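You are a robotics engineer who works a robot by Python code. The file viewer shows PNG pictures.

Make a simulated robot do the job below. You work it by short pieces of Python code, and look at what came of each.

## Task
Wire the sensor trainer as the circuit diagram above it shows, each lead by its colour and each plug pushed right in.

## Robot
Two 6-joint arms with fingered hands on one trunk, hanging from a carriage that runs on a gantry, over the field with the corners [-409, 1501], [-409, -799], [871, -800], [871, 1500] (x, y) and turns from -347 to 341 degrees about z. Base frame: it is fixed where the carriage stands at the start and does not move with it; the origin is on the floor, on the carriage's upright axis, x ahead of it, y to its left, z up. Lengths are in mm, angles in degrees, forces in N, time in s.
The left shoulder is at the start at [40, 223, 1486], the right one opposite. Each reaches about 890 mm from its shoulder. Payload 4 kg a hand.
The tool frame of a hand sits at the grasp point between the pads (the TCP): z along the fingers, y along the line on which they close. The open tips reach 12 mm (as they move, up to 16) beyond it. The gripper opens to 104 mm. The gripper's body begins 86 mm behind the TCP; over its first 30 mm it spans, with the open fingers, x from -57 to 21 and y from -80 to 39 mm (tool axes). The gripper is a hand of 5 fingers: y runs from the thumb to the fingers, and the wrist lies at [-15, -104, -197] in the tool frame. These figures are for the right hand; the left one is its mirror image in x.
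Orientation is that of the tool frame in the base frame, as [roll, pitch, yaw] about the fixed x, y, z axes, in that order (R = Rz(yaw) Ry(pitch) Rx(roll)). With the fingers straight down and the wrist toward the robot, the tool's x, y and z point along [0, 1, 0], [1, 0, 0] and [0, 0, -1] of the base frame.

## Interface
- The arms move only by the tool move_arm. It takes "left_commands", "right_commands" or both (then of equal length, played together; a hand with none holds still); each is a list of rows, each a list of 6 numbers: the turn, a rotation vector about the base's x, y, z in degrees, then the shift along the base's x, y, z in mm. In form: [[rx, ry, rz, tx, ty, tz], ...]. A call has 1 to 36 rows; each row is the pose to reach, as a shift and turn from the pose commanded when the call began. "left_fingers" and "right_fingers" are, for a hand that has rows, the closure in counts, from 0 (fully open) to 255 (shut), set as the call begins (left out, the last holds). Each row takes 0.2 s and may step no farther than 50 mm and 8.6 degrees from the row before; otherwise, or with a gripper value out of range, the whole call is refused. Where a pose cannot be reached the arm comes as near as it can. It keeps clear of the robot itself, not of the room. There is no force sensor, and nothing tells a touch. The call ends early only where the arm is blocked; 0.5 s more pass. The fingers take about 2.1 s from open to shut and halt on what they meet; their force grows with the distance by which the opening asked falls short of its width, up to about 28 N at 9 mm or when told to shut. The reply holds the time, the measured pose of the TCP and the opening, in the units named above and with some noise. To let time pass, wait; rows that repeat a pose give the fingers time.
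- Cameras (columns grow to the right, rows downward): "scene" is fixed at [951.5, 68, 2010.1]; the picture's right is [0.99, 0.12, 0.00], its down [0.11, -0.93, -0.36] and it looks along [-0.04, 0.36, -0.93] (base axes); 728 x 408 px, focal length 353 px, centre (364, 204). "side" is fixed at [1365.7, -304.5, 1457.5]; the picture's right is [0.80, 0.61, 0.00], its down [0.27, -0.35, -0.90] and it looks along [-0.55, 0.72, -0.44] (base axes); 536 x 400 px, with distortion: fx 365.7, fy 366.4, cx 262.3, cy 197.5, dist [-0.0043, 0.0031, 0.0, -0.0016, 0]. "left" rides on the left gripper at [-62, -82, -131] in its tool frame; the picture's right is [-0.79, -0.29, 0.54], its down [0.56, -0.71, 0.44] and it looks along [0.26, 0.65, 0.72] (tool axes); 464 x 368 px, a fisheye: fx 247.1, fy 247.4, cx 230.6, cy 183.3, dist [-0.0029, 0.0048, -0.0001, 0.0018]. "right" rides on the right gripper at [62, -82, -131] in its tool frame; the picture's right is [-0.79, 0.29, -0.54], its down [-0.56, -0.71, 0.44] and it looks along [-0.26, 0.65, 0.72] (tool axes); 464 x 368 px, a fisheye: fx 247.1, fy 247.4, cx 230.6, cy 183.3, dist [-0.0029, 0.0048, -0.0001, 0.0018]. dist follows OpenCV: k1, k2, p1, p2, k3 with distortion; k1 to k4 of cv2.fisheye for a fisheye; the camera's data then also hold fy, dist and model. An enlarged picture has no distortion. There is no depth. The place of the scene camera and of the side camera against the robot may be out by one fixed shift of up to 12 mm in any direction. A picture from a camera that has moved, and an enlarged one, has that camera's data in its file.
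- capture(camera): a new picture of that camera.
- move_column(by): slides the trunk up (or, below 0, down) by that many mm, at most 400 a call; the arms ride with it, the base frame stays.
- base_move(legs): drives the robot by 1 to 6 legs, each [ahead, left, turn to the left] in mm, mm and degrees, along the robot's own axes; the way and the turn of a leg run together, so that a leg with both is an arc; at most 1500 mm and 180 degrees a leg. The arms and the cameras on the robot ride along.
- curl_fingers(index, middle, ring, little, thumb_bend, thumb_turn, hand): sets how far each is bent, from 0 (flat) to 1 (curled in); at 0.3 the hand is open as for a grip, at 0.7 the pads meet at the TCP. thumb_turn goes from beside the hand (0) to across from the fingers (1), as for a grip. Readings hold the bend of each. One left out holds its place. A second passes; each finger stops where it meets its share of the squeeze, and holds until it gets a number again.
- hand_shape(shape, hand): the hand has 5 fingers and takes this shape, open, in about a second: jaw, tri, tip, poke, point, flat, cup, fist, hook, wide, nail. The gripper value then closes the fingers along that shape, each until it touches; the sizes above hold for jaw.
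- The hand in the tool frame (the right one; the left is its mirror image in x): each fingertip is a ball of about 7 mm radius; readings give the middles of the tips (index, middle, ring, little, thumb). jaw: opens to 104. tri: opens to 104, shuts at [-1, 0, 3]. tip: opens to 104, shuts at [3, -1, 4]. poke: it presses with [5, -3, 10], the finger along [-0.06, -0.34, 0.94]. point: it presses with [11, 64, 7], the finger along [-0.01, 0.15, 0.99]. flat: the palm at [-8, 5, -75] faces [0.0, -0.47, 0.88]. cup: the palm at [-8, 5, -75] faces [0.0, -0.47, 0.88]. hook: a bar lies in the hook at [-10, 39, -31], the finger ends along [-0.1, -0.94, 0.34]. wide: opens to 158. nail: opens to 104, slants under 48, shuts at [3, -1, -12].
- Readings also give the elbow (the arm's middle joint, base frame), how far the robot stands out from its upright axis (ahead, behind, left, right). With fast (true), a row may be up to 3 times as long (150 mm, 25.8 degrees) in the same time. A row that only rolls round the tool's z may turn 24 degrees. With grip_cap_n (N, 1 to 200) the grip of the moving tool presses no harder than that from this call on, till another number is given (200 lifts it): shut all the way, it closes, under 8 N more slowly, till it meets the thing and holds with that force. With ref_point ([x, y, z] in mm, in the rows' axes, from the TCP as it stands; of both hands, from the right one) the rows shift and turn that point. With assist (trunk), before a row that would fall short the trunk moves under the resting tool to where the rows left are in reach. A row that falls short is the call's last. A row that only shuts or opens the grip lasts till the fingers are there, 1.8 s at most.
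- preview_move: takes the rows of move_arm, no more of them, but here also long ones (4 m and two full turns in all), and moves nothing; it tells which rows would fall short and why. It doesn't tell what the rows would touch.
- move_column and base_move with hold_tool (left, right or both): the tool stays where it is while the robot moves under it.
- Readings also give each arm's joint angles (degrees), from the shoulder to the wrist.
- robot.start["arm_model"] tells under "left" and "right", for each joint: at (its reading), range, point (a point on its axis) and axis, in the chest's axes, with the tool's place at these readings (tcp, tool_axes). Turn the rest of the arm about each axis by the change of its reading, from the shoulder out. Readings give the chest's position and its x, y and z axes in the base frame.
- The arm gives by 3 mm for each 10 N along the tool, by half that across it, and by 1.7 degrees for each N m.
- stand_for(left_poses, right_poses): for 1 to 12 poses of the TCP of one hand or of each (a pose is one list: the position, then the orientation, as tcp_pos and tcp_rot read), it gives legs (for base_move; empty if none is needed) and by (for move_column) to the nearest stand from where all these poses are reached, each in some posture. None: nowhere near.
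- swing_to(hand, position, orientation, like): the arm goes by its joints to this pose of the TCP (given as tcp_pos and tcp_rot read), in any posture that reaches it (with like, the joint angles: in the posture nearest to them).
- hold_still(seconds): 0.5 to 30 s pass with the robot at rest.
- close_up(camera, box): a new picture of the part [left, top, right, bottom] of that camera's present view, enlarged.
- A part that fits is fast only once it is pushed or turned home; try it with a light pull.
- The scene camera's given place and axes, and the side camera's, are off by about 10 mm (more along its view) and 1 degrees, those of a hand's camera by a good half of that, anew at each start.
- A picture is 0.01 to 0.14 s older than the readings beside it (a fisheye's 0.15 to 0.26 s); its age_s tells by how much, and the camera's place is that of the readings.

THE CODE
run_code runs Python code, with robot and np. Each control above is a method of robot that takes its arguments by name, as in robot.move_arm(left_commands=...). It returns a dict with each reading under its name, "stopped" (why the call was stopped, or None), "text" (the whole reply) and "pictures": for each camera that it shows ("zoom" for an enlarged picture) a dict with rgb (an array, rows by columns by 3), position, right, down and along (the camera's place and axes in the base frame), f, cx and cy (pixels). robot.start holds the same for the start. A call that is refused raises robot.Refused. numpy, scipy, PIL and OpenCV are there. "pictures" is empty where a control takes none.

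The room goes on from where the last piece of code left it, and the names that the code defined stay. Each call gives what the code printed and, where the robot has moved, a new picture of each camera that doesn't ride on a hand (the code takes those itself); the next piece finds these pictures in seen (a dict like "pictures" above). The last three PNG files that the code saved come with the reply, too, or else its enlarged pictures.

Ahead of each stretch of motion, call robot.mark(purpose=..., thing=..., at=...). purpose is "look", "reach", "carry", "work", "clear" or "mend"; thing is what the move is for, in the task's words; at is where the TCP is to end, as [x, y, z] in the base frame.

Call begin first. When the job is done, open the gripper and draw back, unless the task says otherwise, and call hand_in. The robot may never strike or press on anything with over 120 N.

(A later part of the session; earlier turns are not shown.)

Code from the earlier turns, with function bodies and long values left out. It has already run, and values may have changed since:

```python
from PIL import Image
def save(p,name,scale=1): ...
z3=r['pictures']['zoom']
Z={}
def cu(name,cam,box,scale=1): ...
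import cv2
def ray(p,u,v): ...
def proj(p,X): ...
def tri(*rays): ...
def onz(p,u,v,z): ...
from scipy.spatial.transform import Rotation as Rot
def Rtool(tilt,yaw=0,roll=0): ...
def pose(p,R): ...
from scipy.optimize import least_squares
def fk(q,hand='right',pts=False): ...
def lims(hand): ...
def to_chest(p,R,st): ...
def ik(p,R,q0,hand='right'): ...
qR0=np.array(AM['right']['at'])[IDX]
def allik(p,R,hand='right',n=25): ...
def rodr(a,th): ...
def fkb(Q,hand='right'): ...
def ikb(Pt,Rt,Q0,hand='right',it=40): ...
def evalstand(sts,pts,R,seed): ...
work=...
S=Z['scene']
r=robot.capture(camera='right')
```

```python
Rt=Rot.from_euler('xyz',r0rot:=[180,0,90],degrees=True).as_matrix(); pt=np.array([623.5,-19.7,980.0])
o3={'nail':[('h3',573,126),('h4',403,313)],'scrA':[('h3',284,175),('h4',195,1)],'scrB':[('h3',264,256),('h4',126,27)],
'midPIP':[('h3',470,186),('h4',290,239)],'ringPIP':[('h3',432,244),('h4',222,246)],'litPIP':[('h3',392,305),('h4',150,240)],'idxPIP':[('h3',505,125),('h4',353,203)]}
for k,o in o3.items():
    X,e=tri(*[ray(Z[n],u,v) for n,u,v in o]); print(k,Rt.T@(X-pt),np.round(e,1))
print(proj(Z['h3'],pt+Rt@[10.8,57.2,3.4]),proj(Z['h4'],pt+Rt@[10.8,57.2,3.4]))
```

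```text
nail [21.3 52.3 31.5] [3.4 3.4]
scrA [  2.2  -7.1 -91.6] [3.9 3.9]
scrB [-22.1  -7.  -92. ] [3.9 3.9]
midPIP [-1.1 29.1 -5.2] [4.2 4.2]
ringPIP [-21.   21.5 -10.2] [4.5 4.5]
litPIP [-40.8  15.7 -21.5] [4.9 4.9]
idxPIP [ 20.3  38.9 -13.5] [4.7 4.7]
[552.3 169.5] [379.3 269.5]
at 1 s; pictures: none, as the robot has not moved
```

```python
ST={}
def state(r):
    return dict(p=np.array(r['right_tcp_pos']),R=Rot.from_euler('xyz',r['right_tcp_rot'],degrees=True).as_matrix(),tips=np.array(r['right_fingertips']),q=np.array(r['right_joint angles']),w=r['right_grip_width'],chest=np.array(r['chest position']))
cur=dict(p=pt,R=Rt,tips=np.array([[10.8,57.2,3.4],[-9.7,-2.9,-42.8],[-25.8,-9.5,-49.3],[-42.0,-10.0,-54.6],[0.0,-59.1,1.6]]))
def hz(name,c,half=39,scale=1):
    box=[c[0]-half,c[1]-half*368/464,c[0]+half,c[1]+half*368/464]
    p=cu(name,'right',[float(b) for b in box],scale); ST[name]=cur; return p
for i,n in [(0,'ti0'),(4,'tt0')]:
    c=proj(Z['r1'],pt+Rt@cur['tips'][i]); p=hz(n,c,scale=2); print(c,proj(p,pt+Rt@cur['tips'][i]),{a:b for a,b in p.items() if a!='rgb'})
np.set_printoptions(precision=4,suppress=True)
print({a:b for a,b in Z['r1'].items() if a!='rgb'});print({a:b for a,b in Z['tt0'].items() if a!='rgb'})
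np.set_printoptions(precision=1,suppress=True)
p=hz('far0',(85,45),half=80,scale=2)
```

```text
ti0 (464, 464, 3) 1440.1 190.6 315.8
[237.4 169.3] [230.3 233.9] {'position': array([ 540.3,   41. , 1113.3]), 'right': array([ 0.3, -0.8,  0.5]), 'down': array([-0.7, -0.6, -0.4]), 'along': array([ 0.6, -0.3, -0.7]), 'f': 1440.1, 'cx': 190.6, 'cy': 315.8, 'age_s': 0.174}
tt0 (464, 464, 3) 1212.6 423.0 -514.3
[198.7 314.9] [248.8 204.3] {'position': array([ 540.3,   41. , 1113.3]), 'right': array([ 0.3, -0.8,  0.5]), 'down': array([-0.7, -0.6, -0.4]), 'along': array([ 0.6, -0.3, -0.7]), 'f': 1212.6, 'cx': 423.0, 'cy': -514.3, 'age_s': 0.174}
{'position': array([ 540.3,   41. , 1113.3]), 'right': array([ 0.2875, -0.7892,  0.5427]), 'down': array([-0.7056, -0.5577, -0.4372]), 'along': array([ 0.6477, -0.2572, -0.7171]), 'f': 247.1, 'cx': 230.6, 'cy': 183.3, 'fy': 247.4, 'dist': array([-0.0029,  0.0048, -0.0001,  0.0018]), 'model': 'fisheye', 'age_s': 0.174}
{'position': array([ 540.3,   41. , 1113.3]), 'right': array([ 0.2875, -0.7892,  0.5427]), 'down': array([-0.7056, -0.5577, -0.4372]), 'along': array([ 0.6477, -0.2572, -0.7171]), 'f': 1212.6, 'cx': 423.0, 'cy': -514.3, 'age_s': 0.174}
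Traceback (most recent call last):
  File "code15", line 14, in <module>
    p=hz('far0',(85,45),half=80,scale=2)
  File "code15", line 8, in hz
    p=cu(name,'right',[float(b) for b in box],scale); ST[name]=cur; return p
  File "code2", line 4, in cu
    r=robot.close_up(camera=cam,box=box); p=r['pictures']['zoom']; Z[name]=p; save(p,name+'.png',scale)
Refused: -18.448275862068968 is not a number from 0 to 368
at 1 s; pictures: ti0.png, tt0.png
```

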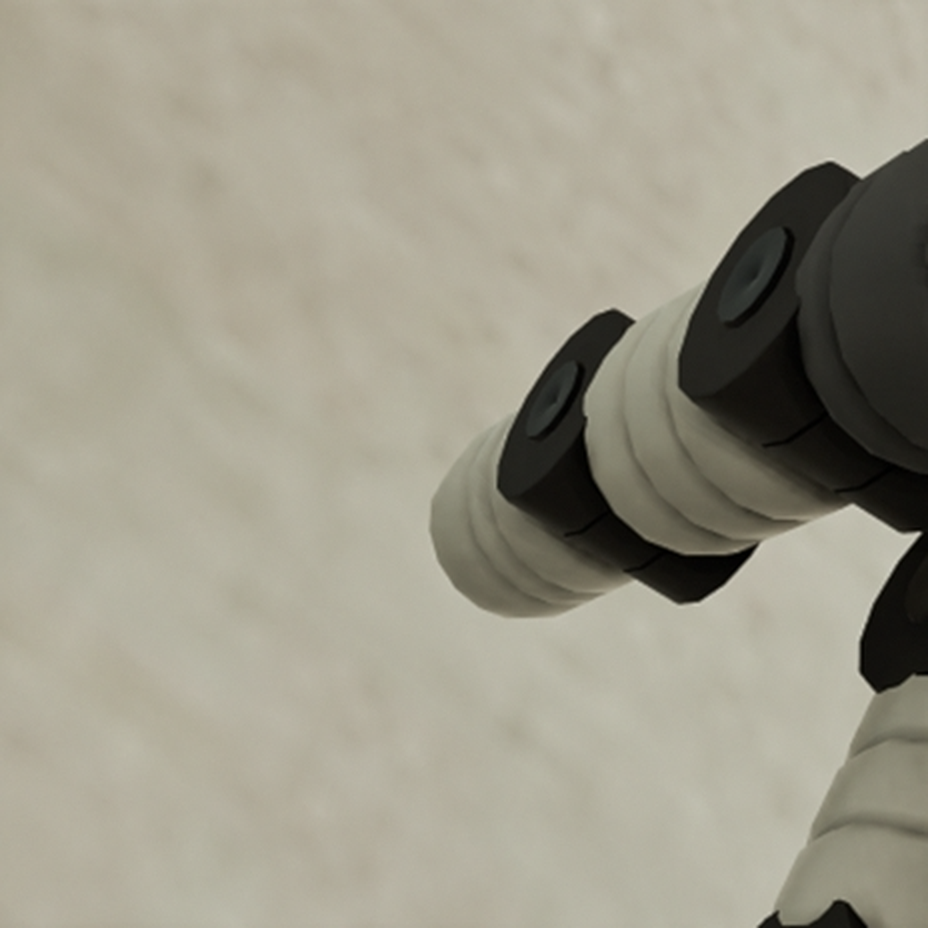

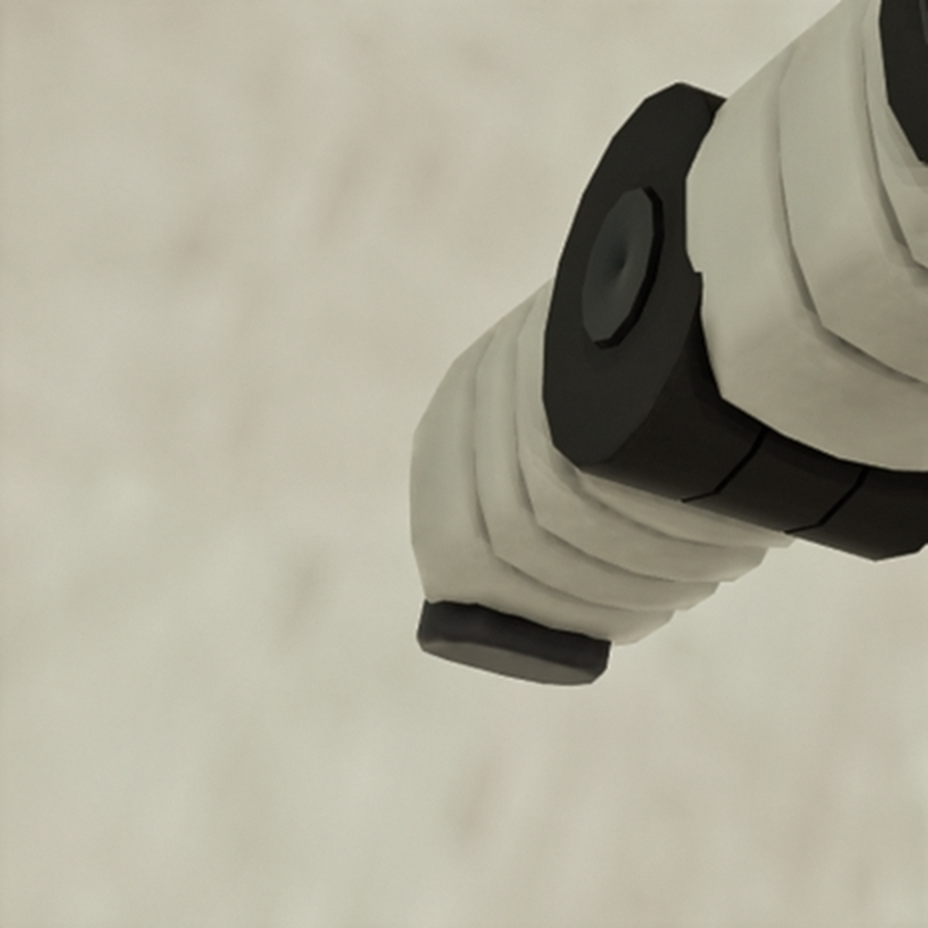

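```python
def hz(name,c,half=39,scale=1):
    cx=min(max(c[0],half),464-half);cy=min(max(c[1],half),368-half)
    p=cu(name,'right',[float(b) for b in (cx-half,cy-half,cx+half,cy+half)],scale); ST[name]=cur; return p
p=hz('far0',(52,39),half=39,scale=2)
p=hz('far1',(135,39),half=39,scale=2)
Rg=Rtool(32,yaw=-12,roll=6).as_matrix()
ti=np.array([6.6,13,5]);tt=np.array([0,-14,4]);print('line',Rg@(ti-tt),'pinch',Rg@(ti+tt)/2,'cam',Rg@[62,-82,-131],'wrist',Rg@[-15,-104,-197])
work=np.array([(615,505,909),(615,505,826),(1058,505,826),(977,505,909),(528,435,772),(1080,335,775),(1080,335,800),(830,400,772),(885,488,772),(560,430,860),(1030,340,880),(620,450,920),(700,350,900)],float)
for h in [85,90,95,100,110]:
    sts=[(x,y,h,z) for x in range(260,600,40) for y in range(-160,240,40) for z in (1300,1340,1380,1420)]
    Q,mg,s=evalstand(sts,work,Rg,np.array([10,10,80,-30,-60,100]))
    for i in np.argsort(-mg.min(1))[:2]: print(sts[i],mg[i].round(),s[i].min().round())
```

```text
far0 (464, 464, 3) 284.7 610.3 610.3
far1 (464, 464, 3) 784.7 633.5 826.7
line [27.8  0.4 -0.2] pinch [ 0.4  5.2 -2. ] cam [-68.6  -2.6 151.7] wrist [-109.3  -96.5  169.1]
(260, 120, 85, 1380) [12. 15. 14. 54.  5. 25. 39. 33. 44.  3. 18. 12. 22.] 9.0
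(260, 80, 85, 1340) [11. 14. 24. 55.  3. 41. 50. 40. 49.  0. 16. 11. 18.] 29.0
(300, 120, 90, 1420) [11. 14. 26. 40.  5.  2. 14. 22. 30.  2.  4. 10. 24.] 0.0
(300, 80, 90, 1380) [10. 14. 35. 46.  3. 39. 37. 30. 38.  0.  2.  9. 23.] 34.0
(340, -80, 95, 1300) [14. 15. 18. 45.  4. 44. 41. 42. 46.  3.  7. 11. 24.] 7.0
(340, 40, 95, 1420) [11. 14. 18. 41.  5.  4. 23. 23. 29.  3. 10.  9. 23.] 4.0
(380, -40, 100, 1380) [13. 15. 33. 42.  5. 24. 23. 28. 32.  3.  4. 10. 20.] 51.0
(380, 0, 100, 1420) [12. 14. 29. 37.  5. 12. 15. 21. 25.  3.  5.  9. 19.] 35.0
(500, -120, 110, 1380) [13. 15. 35. 35.  4. 13. 12. 23. 25.  4.  3.  9. 12.] 68.0
(540, -160, 110, 1340) [11. 13. 39. 33.  2. 18. 16. 28. 29.  2.  9.  7.  9.] 51.0
at 1 s; pictures: far0.png, far1.png
```

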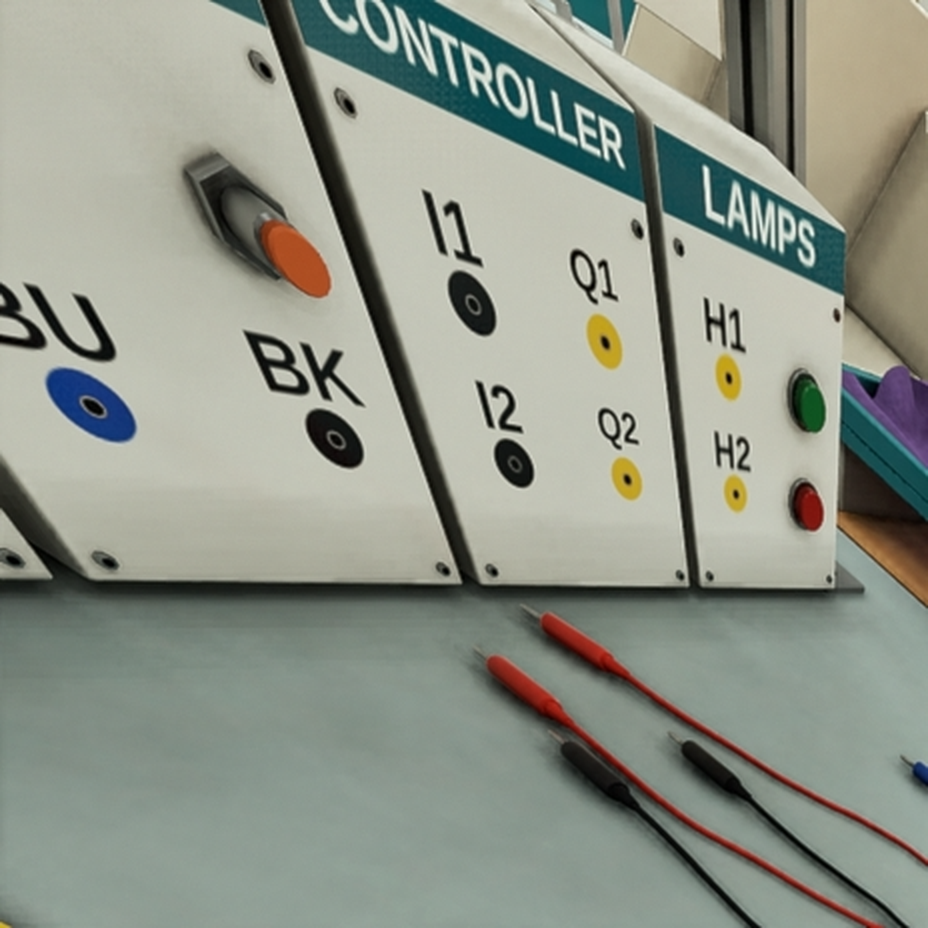

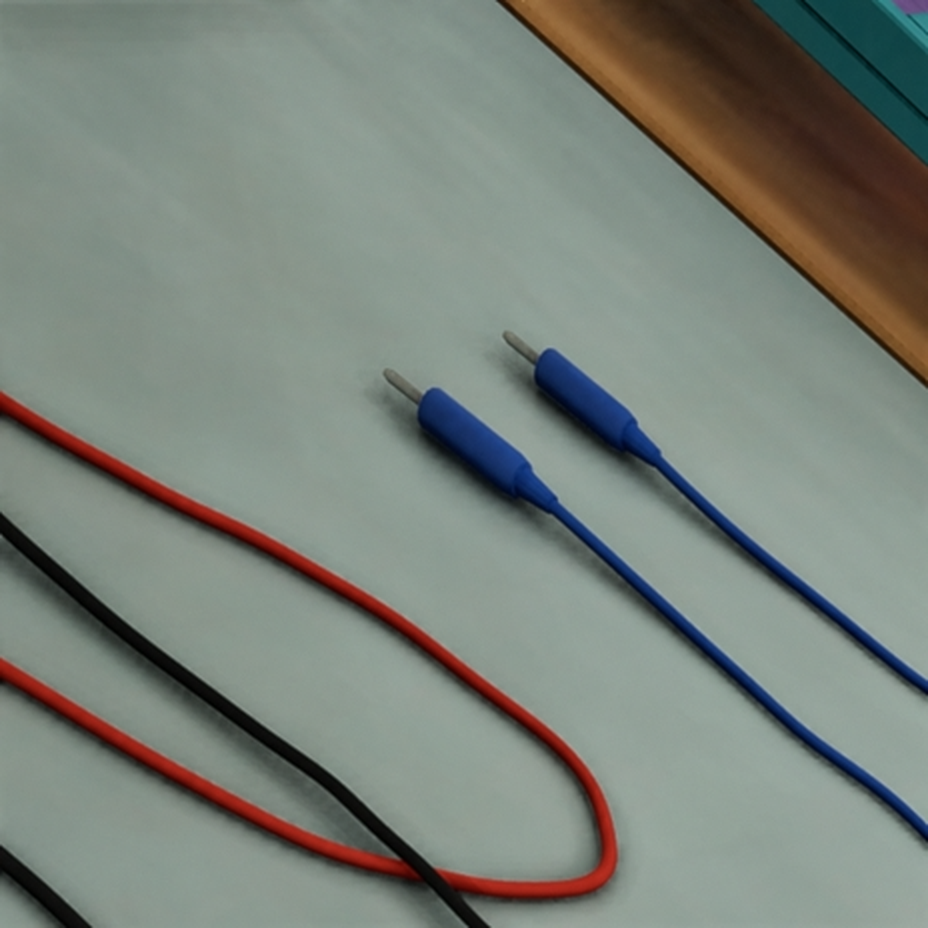

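```python
for h in [70,80,90,100]:
    sts=[(x,y,h,z) for x in range(200,600,50) for y in range(-200,300,50) for z in (1300,1360,1420)]
    Q,mg,s=evalstand(sts,work,Rg,np.array([10,10,75,135,60,-50]))
    for i in np.argsort(-mg.min(1))[:2]: print('B',sts[i],mg[i].round(),s[i].min().round())
stand=(390,-40,100,1380)
Q,mg,s=evalstand([stand],work,Rg,np.array([10,10,80,-30,-60,100]));print(Q[0].round(),mg.round(),s.round())
hov=np.array([900,330,930.])
Q,mg,s=evalstand([stand],[hov],Rg,np.array([10,10,80,-30,-60,100]));qh=Q[0,0];print(qh,mg)
path=np.array([qR0+(qh-qR0)*u for u in np.linspace(0,1,11)])
p,R,P,A=fkb(path);print(np.c_[p+[0,0,1485.5],R[:,:,2],P[:,2]+[0,0,1485.5]])
```

```text
B (350, -100, 70, 1360) [   0.    3. -117.  -30.  -69. -103. -117.   15.  -44.  -96. -106.  -26.
   11.] 2.0
B (350, -50, 70, 1420) [   1.    4. -123.  -14.  -39.  -64. -109.   18.  -48.  -67. -112.   -7.
   14.] 2.0
B (450, -100, 80, 1420) [  0. -23. -74.   6. -81. -15. -49.  24. -31. -92. -76. -38.   6.] 5.0
B (450, -200, 80, 1300) [ -4. -42. -90. -19. -82. -47. -63.  20. -38. -92. -74. -24.   3.] 8.0
B (500, -150, 90, 1420) [  6. -40. -69.   5. -68. -22. -47.  24. -34.  -7. -76.   3.   9.] 5.0
B (500, -200, 90, 1360) [ -6. -46. -72.   7. -64. -48. -68.  21. -32.   0. -88.   4.   9.] 4.0
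B (550, -200, 100, 1420) [-18. -58. -65.   4. -82. -30. -54.  22. -42. -16. -86.  10.  14.] 3.0
B (550, -150, 100, 1420) [  10.  -25.   -9.  -13.  -59.  -48.  -69.   20.   -2.    3. -102.    7.
   11.] 0.0
[[  7. -11.  86. -52. -82. 127.]
 [  8.  -9.  70. -53. -72. 140.]
 [ 13.  36.  39.  -6. -38. 125.]
 [ -2.  40.  79.  -2. -66. 130.]
 [  2. -19.  62. -68. -67. 154.]
 [-20.  41.  56.  -9. -30. 149.]
 [-25.  45.  64.  -5. -34. 150.]
 [-13.  16.  79. -31. -59. 144.]
 [  3.  21.  58. -26. -52. 140.]
 [ -4. -21.  86. -64. -74. 135.]
 [-46.  61.  92.   1. -50. 168.]
 [ -1. -15.  98. -55. -82. 123.]
 [-21.  -5. 113. -45. -79. 126.]] [[12. 14. 37. 42.  4. 23. 22. 28. 32.  2.  4.  8. 18.]] [[135. 116.  59. 110. 103.  73.  85. 111.  93. 125.  59. 134. 122.]]
[-47.5  56.1 118.1  -4.  -75.6 167.5] [[4.5]]
[[ 622.5  -19.4  980.3    0.    -0.    -1.   217.6 -136.8 1202. ]
 [ 639.5 -140.5  951.2    0.3   -0.    -1.   182.1 -178.4 1173.8]
 [ 636.  -234.1  956.9    0.6   -0.    -0.8  141.1 -220.7 1155.2]
 [ 611.9 -285.8  975.1    0.8    0.1   -0.6   97.3 -263.1 1147.2]
 [ 567.8 -304.8  982.9    0.8    0.4   -0.5   53.4 -304.8 1150.1]
 [ 507.1 -314.4  972.9    0.6    0.6   -0.5   12.2 -345.3 1163.6]
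 [ 438.2 -335.2  952.9    0.4    0.7   -0.6  -24.  -383.9 1186.6]
 [ 371.9 -376.7  936.2    0.3    0.7   -0.6  -52.7 -420.1 1217.4]
 [ 318.1 -438.1  936.6    0.2    0.6   -0.8  -72.4 -453.3 1253.8]
 [ 284.8 -508.8  967.3    0.3    0.3   -0.9  -82.  -483.  1293.5]
 [ 275.8 -566.5 1035.5    0.5   -0.1   -0.8  -80.9 -508.8 1333.7]]
at 1 s; pictures: none, as the robot has not moved
```

```python
work=np.array([(615,505,909),(615,505,830),(1058,505,830),(977,505,909),(590,435,780),(1080,335,775),(1020,335,800),(830,400,772),(885,488,772),(600,430,860),(1030,350,860),(620,450,920),(700,380,880),(960,340,900),(850,380,880)],float)
res=[]
for h in [90,95,100,105]:
    sts=[(x,y,h,z) for x in range(320,520,25) for y in range(-160,40,25) for z in (1300,1330,1360,1390)]
    Q,mg,s=evalstand(sts,work,Rg,np.array([10,10,80,-30,-60,100]))
    sc=np.minimum(mg.min(1),s.min(1)/4)
    for i in np.argsort(-sc)[:3]: print(sts[i],mg[i].round(),s[i].min().round())
```

```text
(320, 15, 90, 1360) [ 9. 12. 29. 52.  8. 46. 33. 38. 43.  5. 29.  6. 23.  9. 38.] 36.0
(345, 15, 90, 1390) [ 6. 10. 24. 53.  7. 40. 33. 35. 38.  3. 32.  4. 18. 22. 41.] 34.0
(345, -10, 90, 1360) [ 6.  9. 28. 50.  6. 45. 36. 38. 41.  2. 34.  3. 17. 23. 39.] 42.0
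(345, -35, 95, 1360) [12. 14. 22. 51. 10. 39. 29. 35. 40.  8. 25. 10. 23.  9. 36.] 29.0
(370, -85, 95, 1330) [10. 12. 19. 47.  8. 42. 35. 38. 42.  6. 33.  8. 19. 24. 33.] 23.0
(370, -60, 95, 1360) [10. 12. 19. 50.  9. 39. 32. 36. 39.  6. 31.  7. 19. 22. 38.] 24.0
(395, -110, 100, 1330) [14. 15. 27. 45. 10. 34. 28. 36. 39.  9. 23. 11. 21. 13. 31.] 39.0
(395, -85, 100, 1360) [13. 15. 28. 47. 10. 31. 25. 32. 35.  8. 22. 10. 20. 13. 35.] 40.0
(395, -60, 100, 1390) [12. 14. 25. 44. 10. 26. 22. 28. 31.  8. 20.  9. 20. 14. 34.] 36.0
(445, -135, 105, 1360) [15. 16. 27. 45. 11. 26. 23. 29. 31. 10. 20. 12. 19. 17. 31.] 39.0
(445, -110, 105, 1390) [14. 15. 26. 41. 11. 22. 20. 25. 27.  9. 18. 11. 19. 16. 33.] 37.0
(445, -160, 105, 1330) [16. 17. 25. 43. 12. 29. 25. 33. 35. 10. 22. 13. 21. 18. 27.] 35.0
at 1 s; pictures: none, as the robot has not moved
```

```python
stand=(445,-135,105,1360)
hov=np.array([985,345,900.])
Q,mg,s=evalstand([stand],[hov],Rg,np.array([10,10,80,-30,-60,100]));qh=Q[0,0];print(qh,mg)
pc,Rc=to_chest(hov,Rg,stand)
pos=pc+[0,0,1485.5]; ori=Rot.from_matrix(Rc).as_euler('xyz',degrees=True);print(pos,ori)
robot.mark(purpose="reach",thing="blue lead's first plug",at=[1020,338,780])
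r=robot.swing_to(hand='right',position=[float(x) for x in pos],orientation=[float(x) for x in ori],like=[float(x) for x in [qh[0],qh[1],0,*qh[2:]]])
print(r['text']);cur=state(r)
r=robot.capture(camera='right'); Z['r2']=r['pictures']['right']; save(Z['r2'],'r2.png',2)
```

```text
[-31.9  54.6 102.    4.  -71.6 157.7] [[14.3]]
[ 323.9 -645.8 1025.5] [-172.9  -31.8  -30.7]
time: 7.3
left_tcp_pos: [283.6, 347.9, 981.4]
left_tcp_rot: [180.0, 0.0, 90.0]
left_grip_width: 103.5
left_shape: jaw
left_bend: [0.3, 0.3, 0.3, 0.3, 0.3, 0.98]
left_fingertips: [[-11.1, 57.6, 2.9], [9.9, 58.3, 4.0], [30.7, 58.6, -0.2], [55.4, 55.7, -18.8], [-0.4, -58.2, 2.7]]
left_joint angles: [-39.3, 25.6, 0.0, 125.7, 7.8, -48.3, 19.8]
left_elbow: [-131.3, 373.6, 1228.1]
right_tcp_pos: [323.3, -646.3, 1027.0]
right_tcp_rot: [-172.8, -31.8, -30.8]
right_grip_width: 104.3
right_shape: tip
right_bend: [0.3, 0.93, 0.95, 0.96, 0.3, 0.98]
right_fingertips: [[11.1, 57.9, 3.0], [-10.5, -3.3, -48.3], [-26.0, -8.1, -55.4], [-41.9, -10.3, -62.6], [0.0, -59.5, 1.7]]
right_joint angles: [-31.8, 54.4, 0.0, 101.9, 3.8, -71.5, 157.7]
right_elbow: [-41.6, -504.6, 1302.0]
trunk travel left (down, up): [-659.0, 141.0]
robot x, y, heading: [-3.3, -2.7, -0.0]
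stands out: [364.0, 205.0, 442.0, 714.0]
chest position: [0.2, -0.1, 1485.9]
chest axes: [[1.0, 0.0, 0.0], [0.0, 1.0, 0.0], [0.0, 0.0, 1.0]]
at 7 s; pictures: scene, side, r2.png
```

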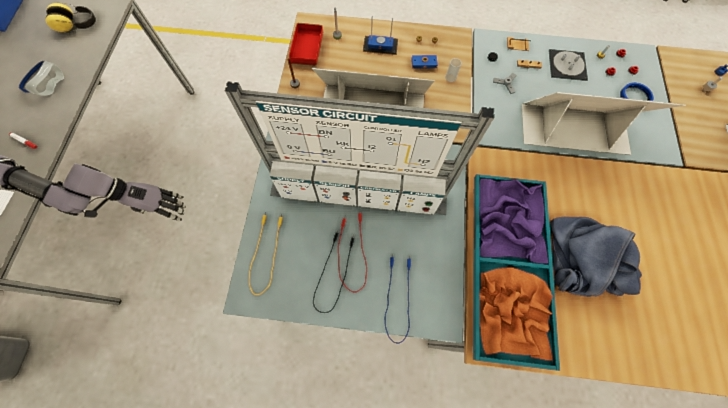

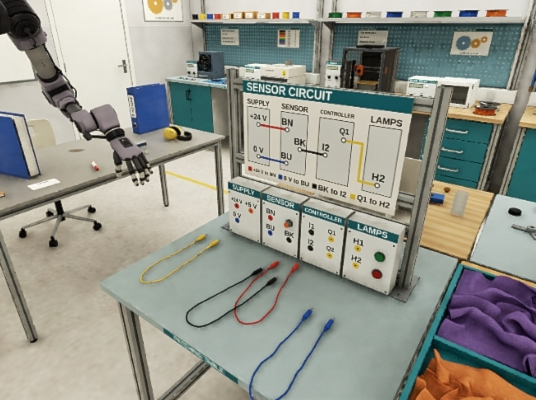

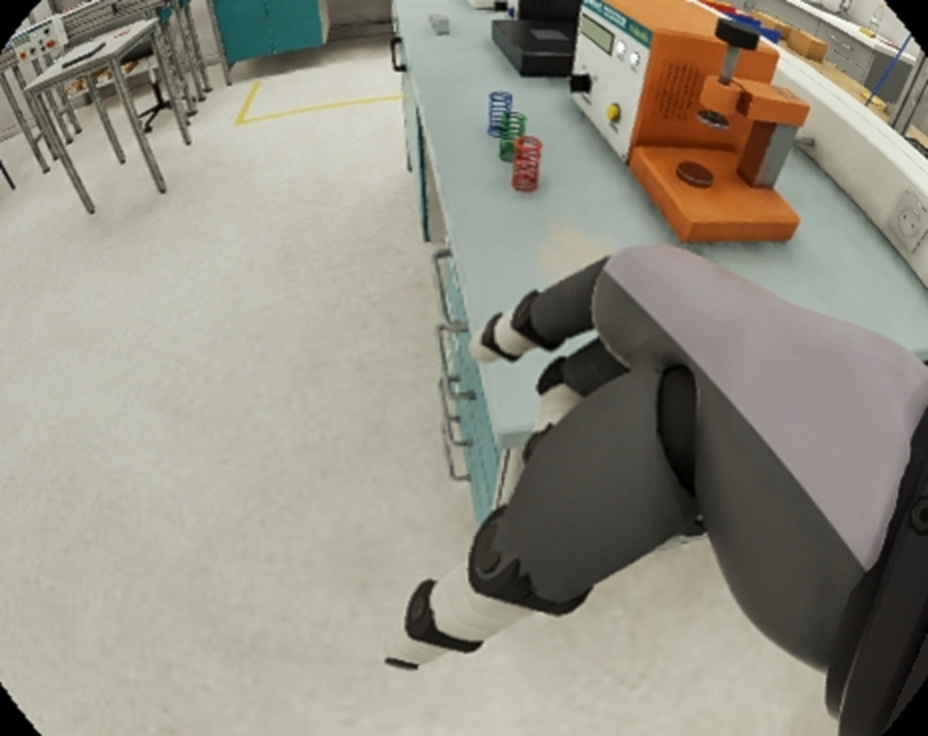

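```python
p=Z['r2'];print(p['position'])
for nm,uv in {'corner':(497,435),'edge':(430,150),'edgefar':(397,20),'spring':(526,186),'machine front near':(683,243),'machine front far':(630,170),'machine back near':(797,235),'machine top':(737,25),'machine topfront':(650,30)}.items():
    print(nm,[onz(p,uv[0]/2,uv[1]/2,z).round() for z in (760,850,900)],ray(p,uv[0]/2,uv[1]/2)[1]*100)
phi=np.radians(105);al=Rot.from_euler('z',-52.5,degrees=True).apply([445,-135,0])/(np.sin(phi/2)/(phi/2));print(al)
for u in np.linspace(0,1,9):
    a=max(u*phi,1e-6);c=Rot.from_euler('z',a/2).apply(al*u)*np.sin(a/2)/(a/2)
    print(c[:2],(c+Rot.from_euler('z',a).apply([323,-700,0]))[:2],(c+Rot.from_euler('z',a).apply([350,400,0]))[:2])
```

```text
[ 338.4 -579.1 1177.3]
corner [array([ 261., -792.,  760.]), array([ 278., -746.,  850.]), array([ 287., -720.,  900.])] [-16.3 -44.8 -87.9]
edge [array([  253., -1332.,   760.]), array([  271., -1169.,   850.]), array([  282., -1079.,   900.])] [ -9.9 -87.  -48.3]
edgefar [array([  240., -2299.,   760.]), array([  262., -1928.,   850.]), array([  273., -1722.,   900.])] [ -5.5 -97.  -23.5]
spring [array([  123., -1196.,   760.]), array([  169., -1063.,   850.]), array([ 195., -989.,  900.])] [-27.8 -79.6 -53.8]
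machine front near [array([  -74., -1040.,   760.]), array([  15., -940.,  850.]), array([  64., -885.,  900.])] [-55.3 -61.8 -55.9]
machine front far [array([  -75., -1235.,   760.]), array([   14., -1094.,   850.]), array([   63., -1015.,   900.])] [-47.  -74.5 -47.4]
machine back near [array([ -331., -1052.,   760.]), array([-187., -950.,  850.]), array([-106., -894.,  900.])] [-72.8 -51.4 -45.4]
machine top [array([-1399., -2664.,   760.]), array([-1024., -2214.,   850.]), array([ -816., -1965.,   900.])] [-63.3 -75.9 -15.2]
machine topfront [array([ -655., -2238.,   760.]), array([ -441., -1880.,   850.]), array([ -322., -1681.,   900.])] [-50.2 -83.9 -21.1]
[ 189.2 -502.7    0. ]
[0. 0.] [ 323. -700.] [350. 400.]
[ 30.6 -59.6] [ 504.1 -668. ] [280.6 409.4]
[  73.9 -110.7] [ 673.2 -595.6] [210.9 402.9]
[ 127.8 -150.6] [ 821.5 -486.8] [144.5 380.7]
[ 189.2 -177.2] [ 941.2 -347.1] [ 84.9 344. ]
[ 255.1 -189.2] [1026.  -183.9] [ 35.2 294.7]
[ 322.  -185.9] [1071.6   -5.7] [ -2.  235.4]
[ 386.4 -167.5] [1075.5  178.2] [-24.8 169.2]
[ 445. -135.] [1037.5  358.2] [-32.   99.5]
at 7 s; pictures: none, as the robot has not moved
```

```python
r=robot.base_move(legs=[[189.2,-502.7,105]])
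print(r['text']);cur=state(r)
r=robot.capture(camera='right'); Z['r3']=r['pictures']['right']; ST['r3']=cur; save(Z['r3'],'r3.png',2)
```

```text
time: 12.2
left_tcp_pos: [35.8, 51.9, 981.6]
left_tcp_rot: [-180.0, 0.0, -166.0]
left_grip_width: 103.5
left_shape: jaw
left_bend: [0.3, 0.3, 0.3, 0.3, 0.3, 0.98]
left_fingertips: [[-11.1, 57.6, 2.9], [9.9, 58.3, 4.0], [30.7, 58.6, -0.2], [55.4, 55.7, -18.8], [-0.4, -58.2, 2.7]]
left_joint angles: [-39.3, 25.6, 0.0, 125.7, 7.8, -48.3, 19.8]
left_elbow: [114.7, -359.2, 1227.5]
right_tcp_pos: [991.7, 329.9, 1024.9]
right_tcp_rot: [-172.7, -32.0, 73.1]
right_grip_width: 104.3
right_shape: tip
right_bend: [0.3, 0.93, 0.95, 0.96, 0.3, 0.98]
right_fingertips: [[11.1, 57.9, 3.0], [-10.5, -3.3, -48.3], [-26.0, -8.1, -55.4], [-41.9, -10.3, -62.6], [0.0, -59.5, 1.7]]
right_joint angles: [-31.8, 54.3, 0.0, 101.9, 3.8, -71.5, 157.6]
right_elbow: [941.1, -56.4, 1297.5]
trunk travel left (down, up): [-660.0, 140.0]
robot x, y, heading: [442.2, -140.7, 103.9]
stands out: [364.0, 205.0, 442.0, 714.0]
chest position: [443.7, -141.0, 1486.6]
chest axes: [[-0.2413, 0.9705, 0.0001], [-0.9705, -0.2413, 0.0], [0.0, -0.0001, 1.0]]
cut short: leg 1
at 12 s; pictures: scene, side, r3.png
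```

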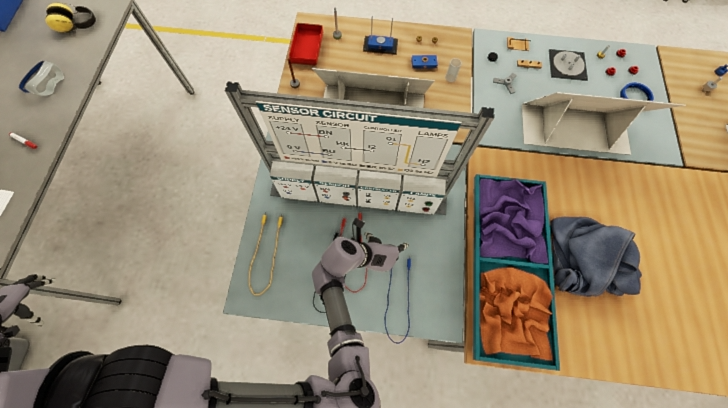

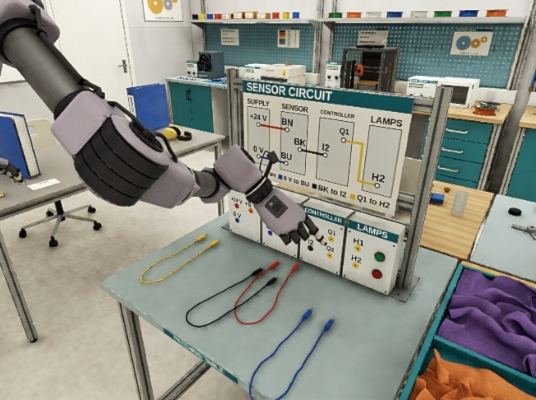

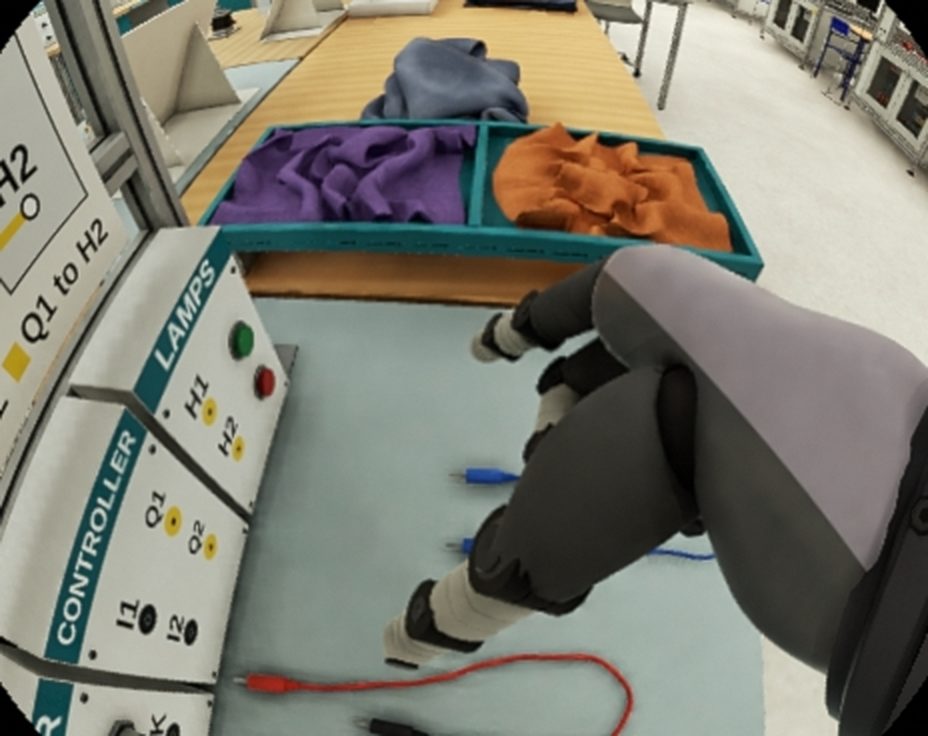

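```python
from scipy import ndimage as ndi
CAL=np.zeros(6) # camera-frame shift (mm), rotvec (rad)
def cal(p,C=None):
    C=CAL if C is None else C
    A=np.array([p['right'],p['down'],p['along']]).T
    A2=A@Rot.from_rotvec(C[3:]).as_matrix()
    q={k:v for k,v in p.items()}
    q['position']=p['position']+A@C[:3];q['right'],q['down'],q['along']=A2.T
    return q
def hq(name,c,half=25):
    cx=min(max(c[0],half),464-half);cy=min(max(c[1],half),368-half)
    p=robot.close_up(camera='right',box=[float(b) for b in (cx-half,cy-half,cx+half,cy+half)])['pictures']['zoom']
    Z[name]=p;ST[name]=cur;return p
def mosaic(names,fn,cols=3,marks=None,scale=1):
    ims=[]
    for n in names:
        im=np.ascontiguousarray(Z[n]['rgb']).astype(np.uint8).copy() if isinstance(n,str) else n
        if scale!=1: im=cv2.resize(im,None,fx=scale,fy=scale,interpolation=cv2.INTER_CUBIC)
        if isinstance(n,str):
            cv2.putText(im,n,(5,18),0,0.6,(255,0,255),2)
            if marks and n in marks:
                for u,v in marks[n]: cv2.drawMarker(im,(int(round((u+.5)*scale-.5)),int(round((v+.5)*scale-.5))),(0,255,0),cv2.MARKER_CROSS,9,1)
        ims.append(im)
    while len(ims)%cols: ims.append(np.zeros_like(ims[0]))
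    Image.fromarray(np.vstack([np.hstack(ims[i:i+cols]) for i in range(0,len(ims),cols)])).save(fn)
hq('A_I',(85,312),25);hq('A_Q',(95,267),25);hq('A_H',(112,215),25);hq('A_b2',(243,238),25);hq('A_b1',(235,272),25);hq('A_r2',(134,341),25)
mosaic(['A_I','A_Q','A_H','A_b2','A_b1','A_r2'],'m.png')
for n in ['A_I','A_b2']: print(Z[n]['f'],Z[n]['position'])
```

```text
1100.7 [ 923.6  327.3 1178.6]
1731.0 [ 923.6  327.3 1178.6]
at 12 s; pictures: m.png
```

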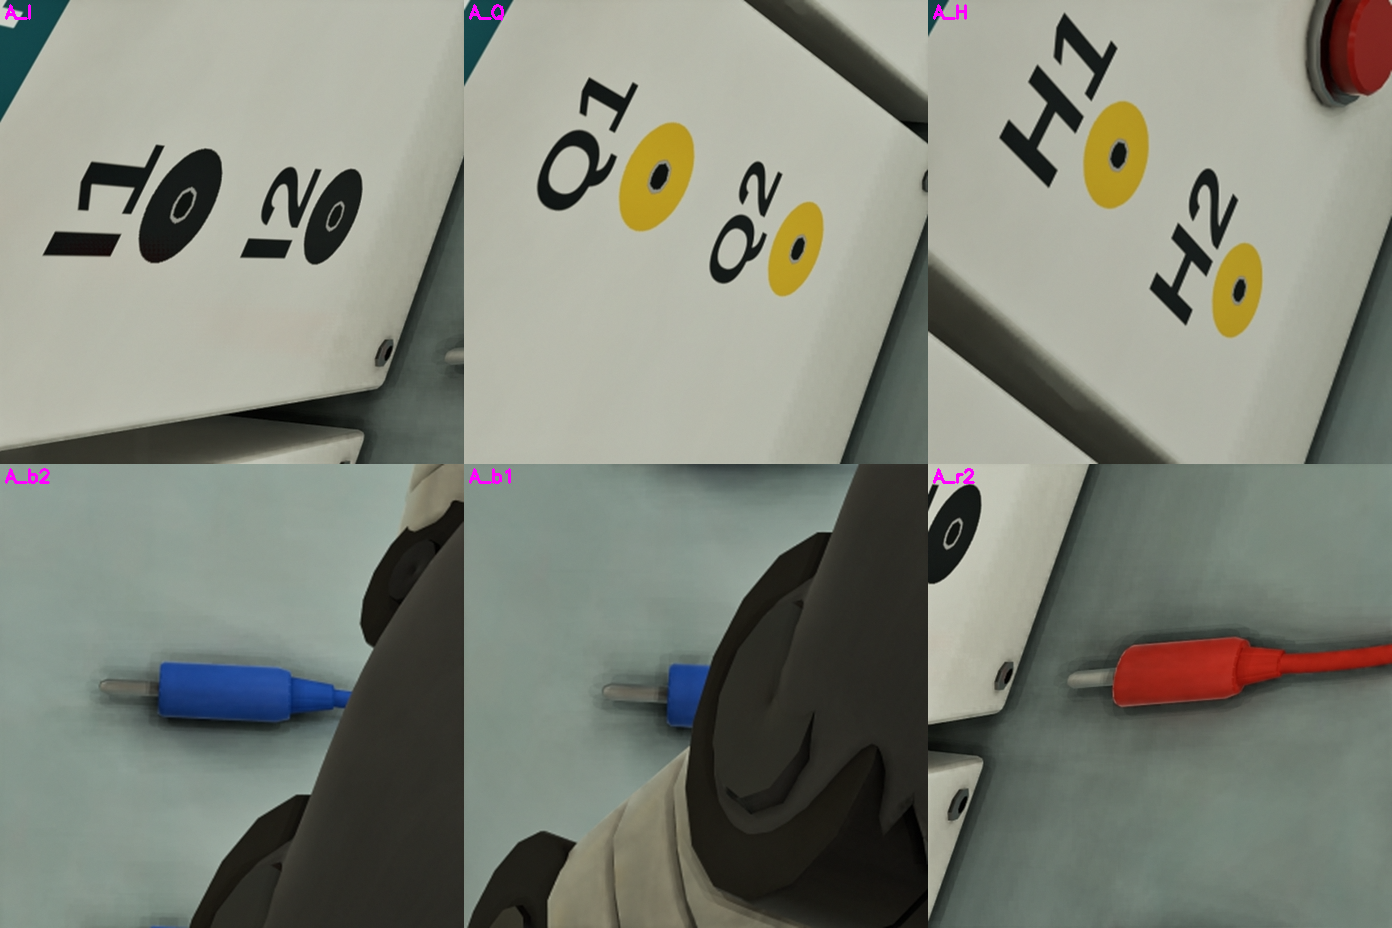

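```python
r=robot.move_column(by=-126)
print(r['text']);cur=state(r)
def cap(name,sv=True):
    r=robot.capture(camera='right'); Z[name]=r['pictures']['right']; ST[name]=cur
    if sv: save(Z[name],name+'.png',2)
    return Z[name]
cap('r4')
```

```text
time: 14.3
left_tcp_pos: [36.2, 52.4, 856.1]
left_tcp_rot: [-180.0, 0.0, -166.0]
left_grip_width: 103.5
left_shape: jaw
left_bend: [0.3, 0.3, 0.3, 0.3, 0.3, 0.98]
left_fingertips: [[-11.1, 57.6, 2.9], [9.9, 58.3, 4.0], [30.7, 58.6, -0.2], [55.4, 55.7, -18.8], [-0.4, -58.2, 2.7]]
left_joint angles: [-39.3, 25.6, 0.0, 125.6, 7.8, -48.3, 19.7]
left_elbow: [113.5, -359.5, 1099.4]
right_tcp_pos: [991.8, 329.4, 899.1]
right_tcp_rot: [-172.7, -32.0, 73.1]
right_grip_width: 104.3
right_shape: tip
right_bend: [0.3, 0.93, 0.95, 0.96, 0.3, 0.98]
right_fingertips: [[11.1, 57.9, 3.0], [-10.5, -3.3, -48.3], [-26.0, -8.1, -55.4], [-41.9, -10.3, -62.6], [0.0, -59.5, 1.7]]
right_joint angles: [-31.6, 53.9, 0.0, 101.7, 3.5, -71.4, 157.3]
right_elbow: [937.8, -58.2, 1171.5]
trunk travel left (down, up): [-534.0, 266.0]
robot x, y, heading: [442.4, -140.5, 103.9]
stands out: [364.0, 205.0, 442.0, 713.0]
chest position: [442.9, -140.8, 1362.1]
chest axes: [[-0.2415, 0.9704, 0.0], [-0.9704, -0.2415, 0.0], [0.0, 0.0, 1.0]]
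at 14 s; pictures: scene, side, r4.png
```

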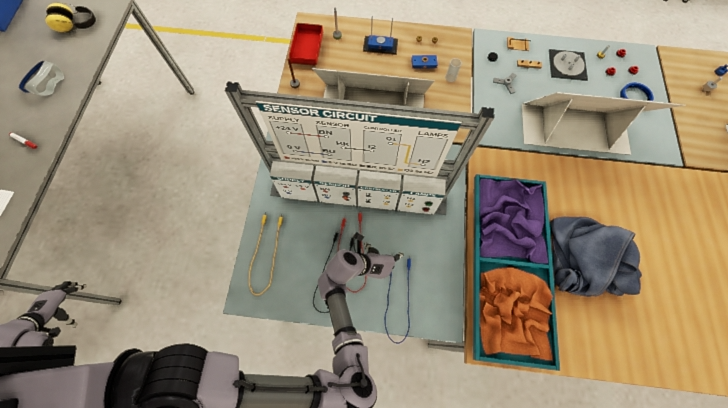

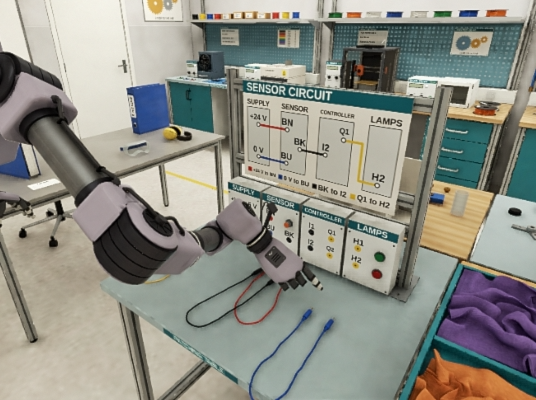

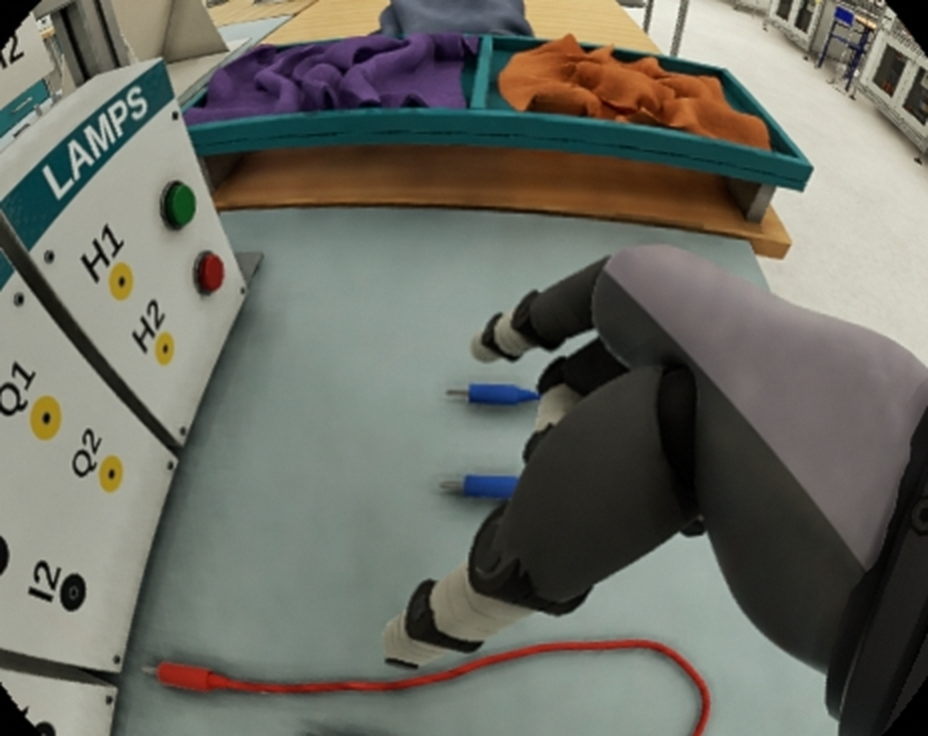

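```python
hq('B_I',(36,296),25);hq('B_Q1',(25,208),25);hq('B_Q2',(55,236),25);hq('B_H',(71,157),30);hq('B_b2',(243,197),27);hq('B_b1',(240,243),27);hq('B_r2',(90,338),25)
def sample(img,uv):
    uv=np.asarray(uv,float)
    return np.stack([ndi.map_coordinates(img[...,c].astype(float),[uv[...,1],uv[...,0]],order=1,mode='nearest') for c in range(3)],-1)
def projv(p,X):
    d=np.asarray(X,float)-p['position']; z=d@p['along']
    return np.stack([p['cx']+p['f']*(d@p['right'])/z,p['cy']+p.get('fy',p['f'])*(d@p['down'])/z],-1)
def onplane(p,uv,X0,n):
    o,d=ray(p,*uv); return o+d*((X0-o)@n)/(d@n)
def ringfit(name,uv,ypl=530.,R0=11.,span=3.0,ret=False):
    p=cal(Z[name]);c=onplane(p,uv,np.array([0,ypl,0.]),np.array([0,1.,0]));img=p['rgb']
    th=np.linspace(0,2*np.pi,90,endpoint=False);U=np.c_[np.cos(th),0*th,np.sin(th)];R=R0
    for it in range(3):
        rs=np.arange(R-span,R+span,0.05)
        uvs=projv(p,c+rs[None,:,None]*U[:,None,:]);v=sample(img,uvs)[...,2]
        g=ndi.gaussian_filter1d(v,4,axis=1,order=1);k=g.argmax(1);w=g.max(1)
        inside=(uvs.min((1,2))>1)&(uvs.max((1,2))<462)
        ok=(w>0.4*np.median(w))&inside&(k>0)&(k<len(rs)-1)
        E=(c+rs[k][:,None]*U)[ok][:,[0,2]]
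        s=least_squares(lambda x:np.linalg.norm(E-x[:2],axis=1)-x[2],[c[0],c[2],R],loss='cauchy',f_scale=0.15)
        c=np.array([s.x[0],ypl,s.x[1]]);R=s.x[2];span=max(span*0.6,1.5)
    res=np.abs(s.fun)
    out=projv(p,c)
    if ret: return out,c,R,np.median(res),(res<0.3).sum()
    return out
mosaic(['B_I','B_Q1','B_Q2','B_H','B_b2','B_b1'],'m.png')
for n,uv in [('A_I',(183,205)),('A_I',(335,216)),('A_Q',(195,176)),('A_Q',(334,248)),('A_H',(190,154)),('A_H',(311,290))]:
    print(n,ringfit(n,uv,ret=True))
```

```text
A_I (array([181.8, 204. ]), array([922.8, 530. , 878.2]), np.float64(10.849713217765078), np.float64(0.09548580839569087), np.int64(90))
A_I (array([333.7, 215.2]), array([923. , 530. , 815.4]), np.float64(10.881751098886514), np.float64(0.10505361617999309), np.int64(88))
A_Q (array([193.6, 175.7]), array([995.1, 530. , 877.1]), np.float64(10.929693425099256), np.float64(0.09522718969414967), np.int64(90))
A_Q (array([332.2, 248. ]), array([995.4, 530. , 814.1]), np.float64(10.960553760722592), np.float64(0.09986528004199702), np.int64(90))
A_H (array([188.6, 154.3]), array([1086.3,  530. ,  875.6]), np.float64(11.0465496533815), np.float64(0.09718606313133016), np.int64(90))
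A_H (array([309.5, 289.6]), array([1086.9,  530. ,  812.1]), np.float64(11.069473724728773), np.float64(0.0997401610241031), np.int64(90))
at 14 s; pictures: m.png
```

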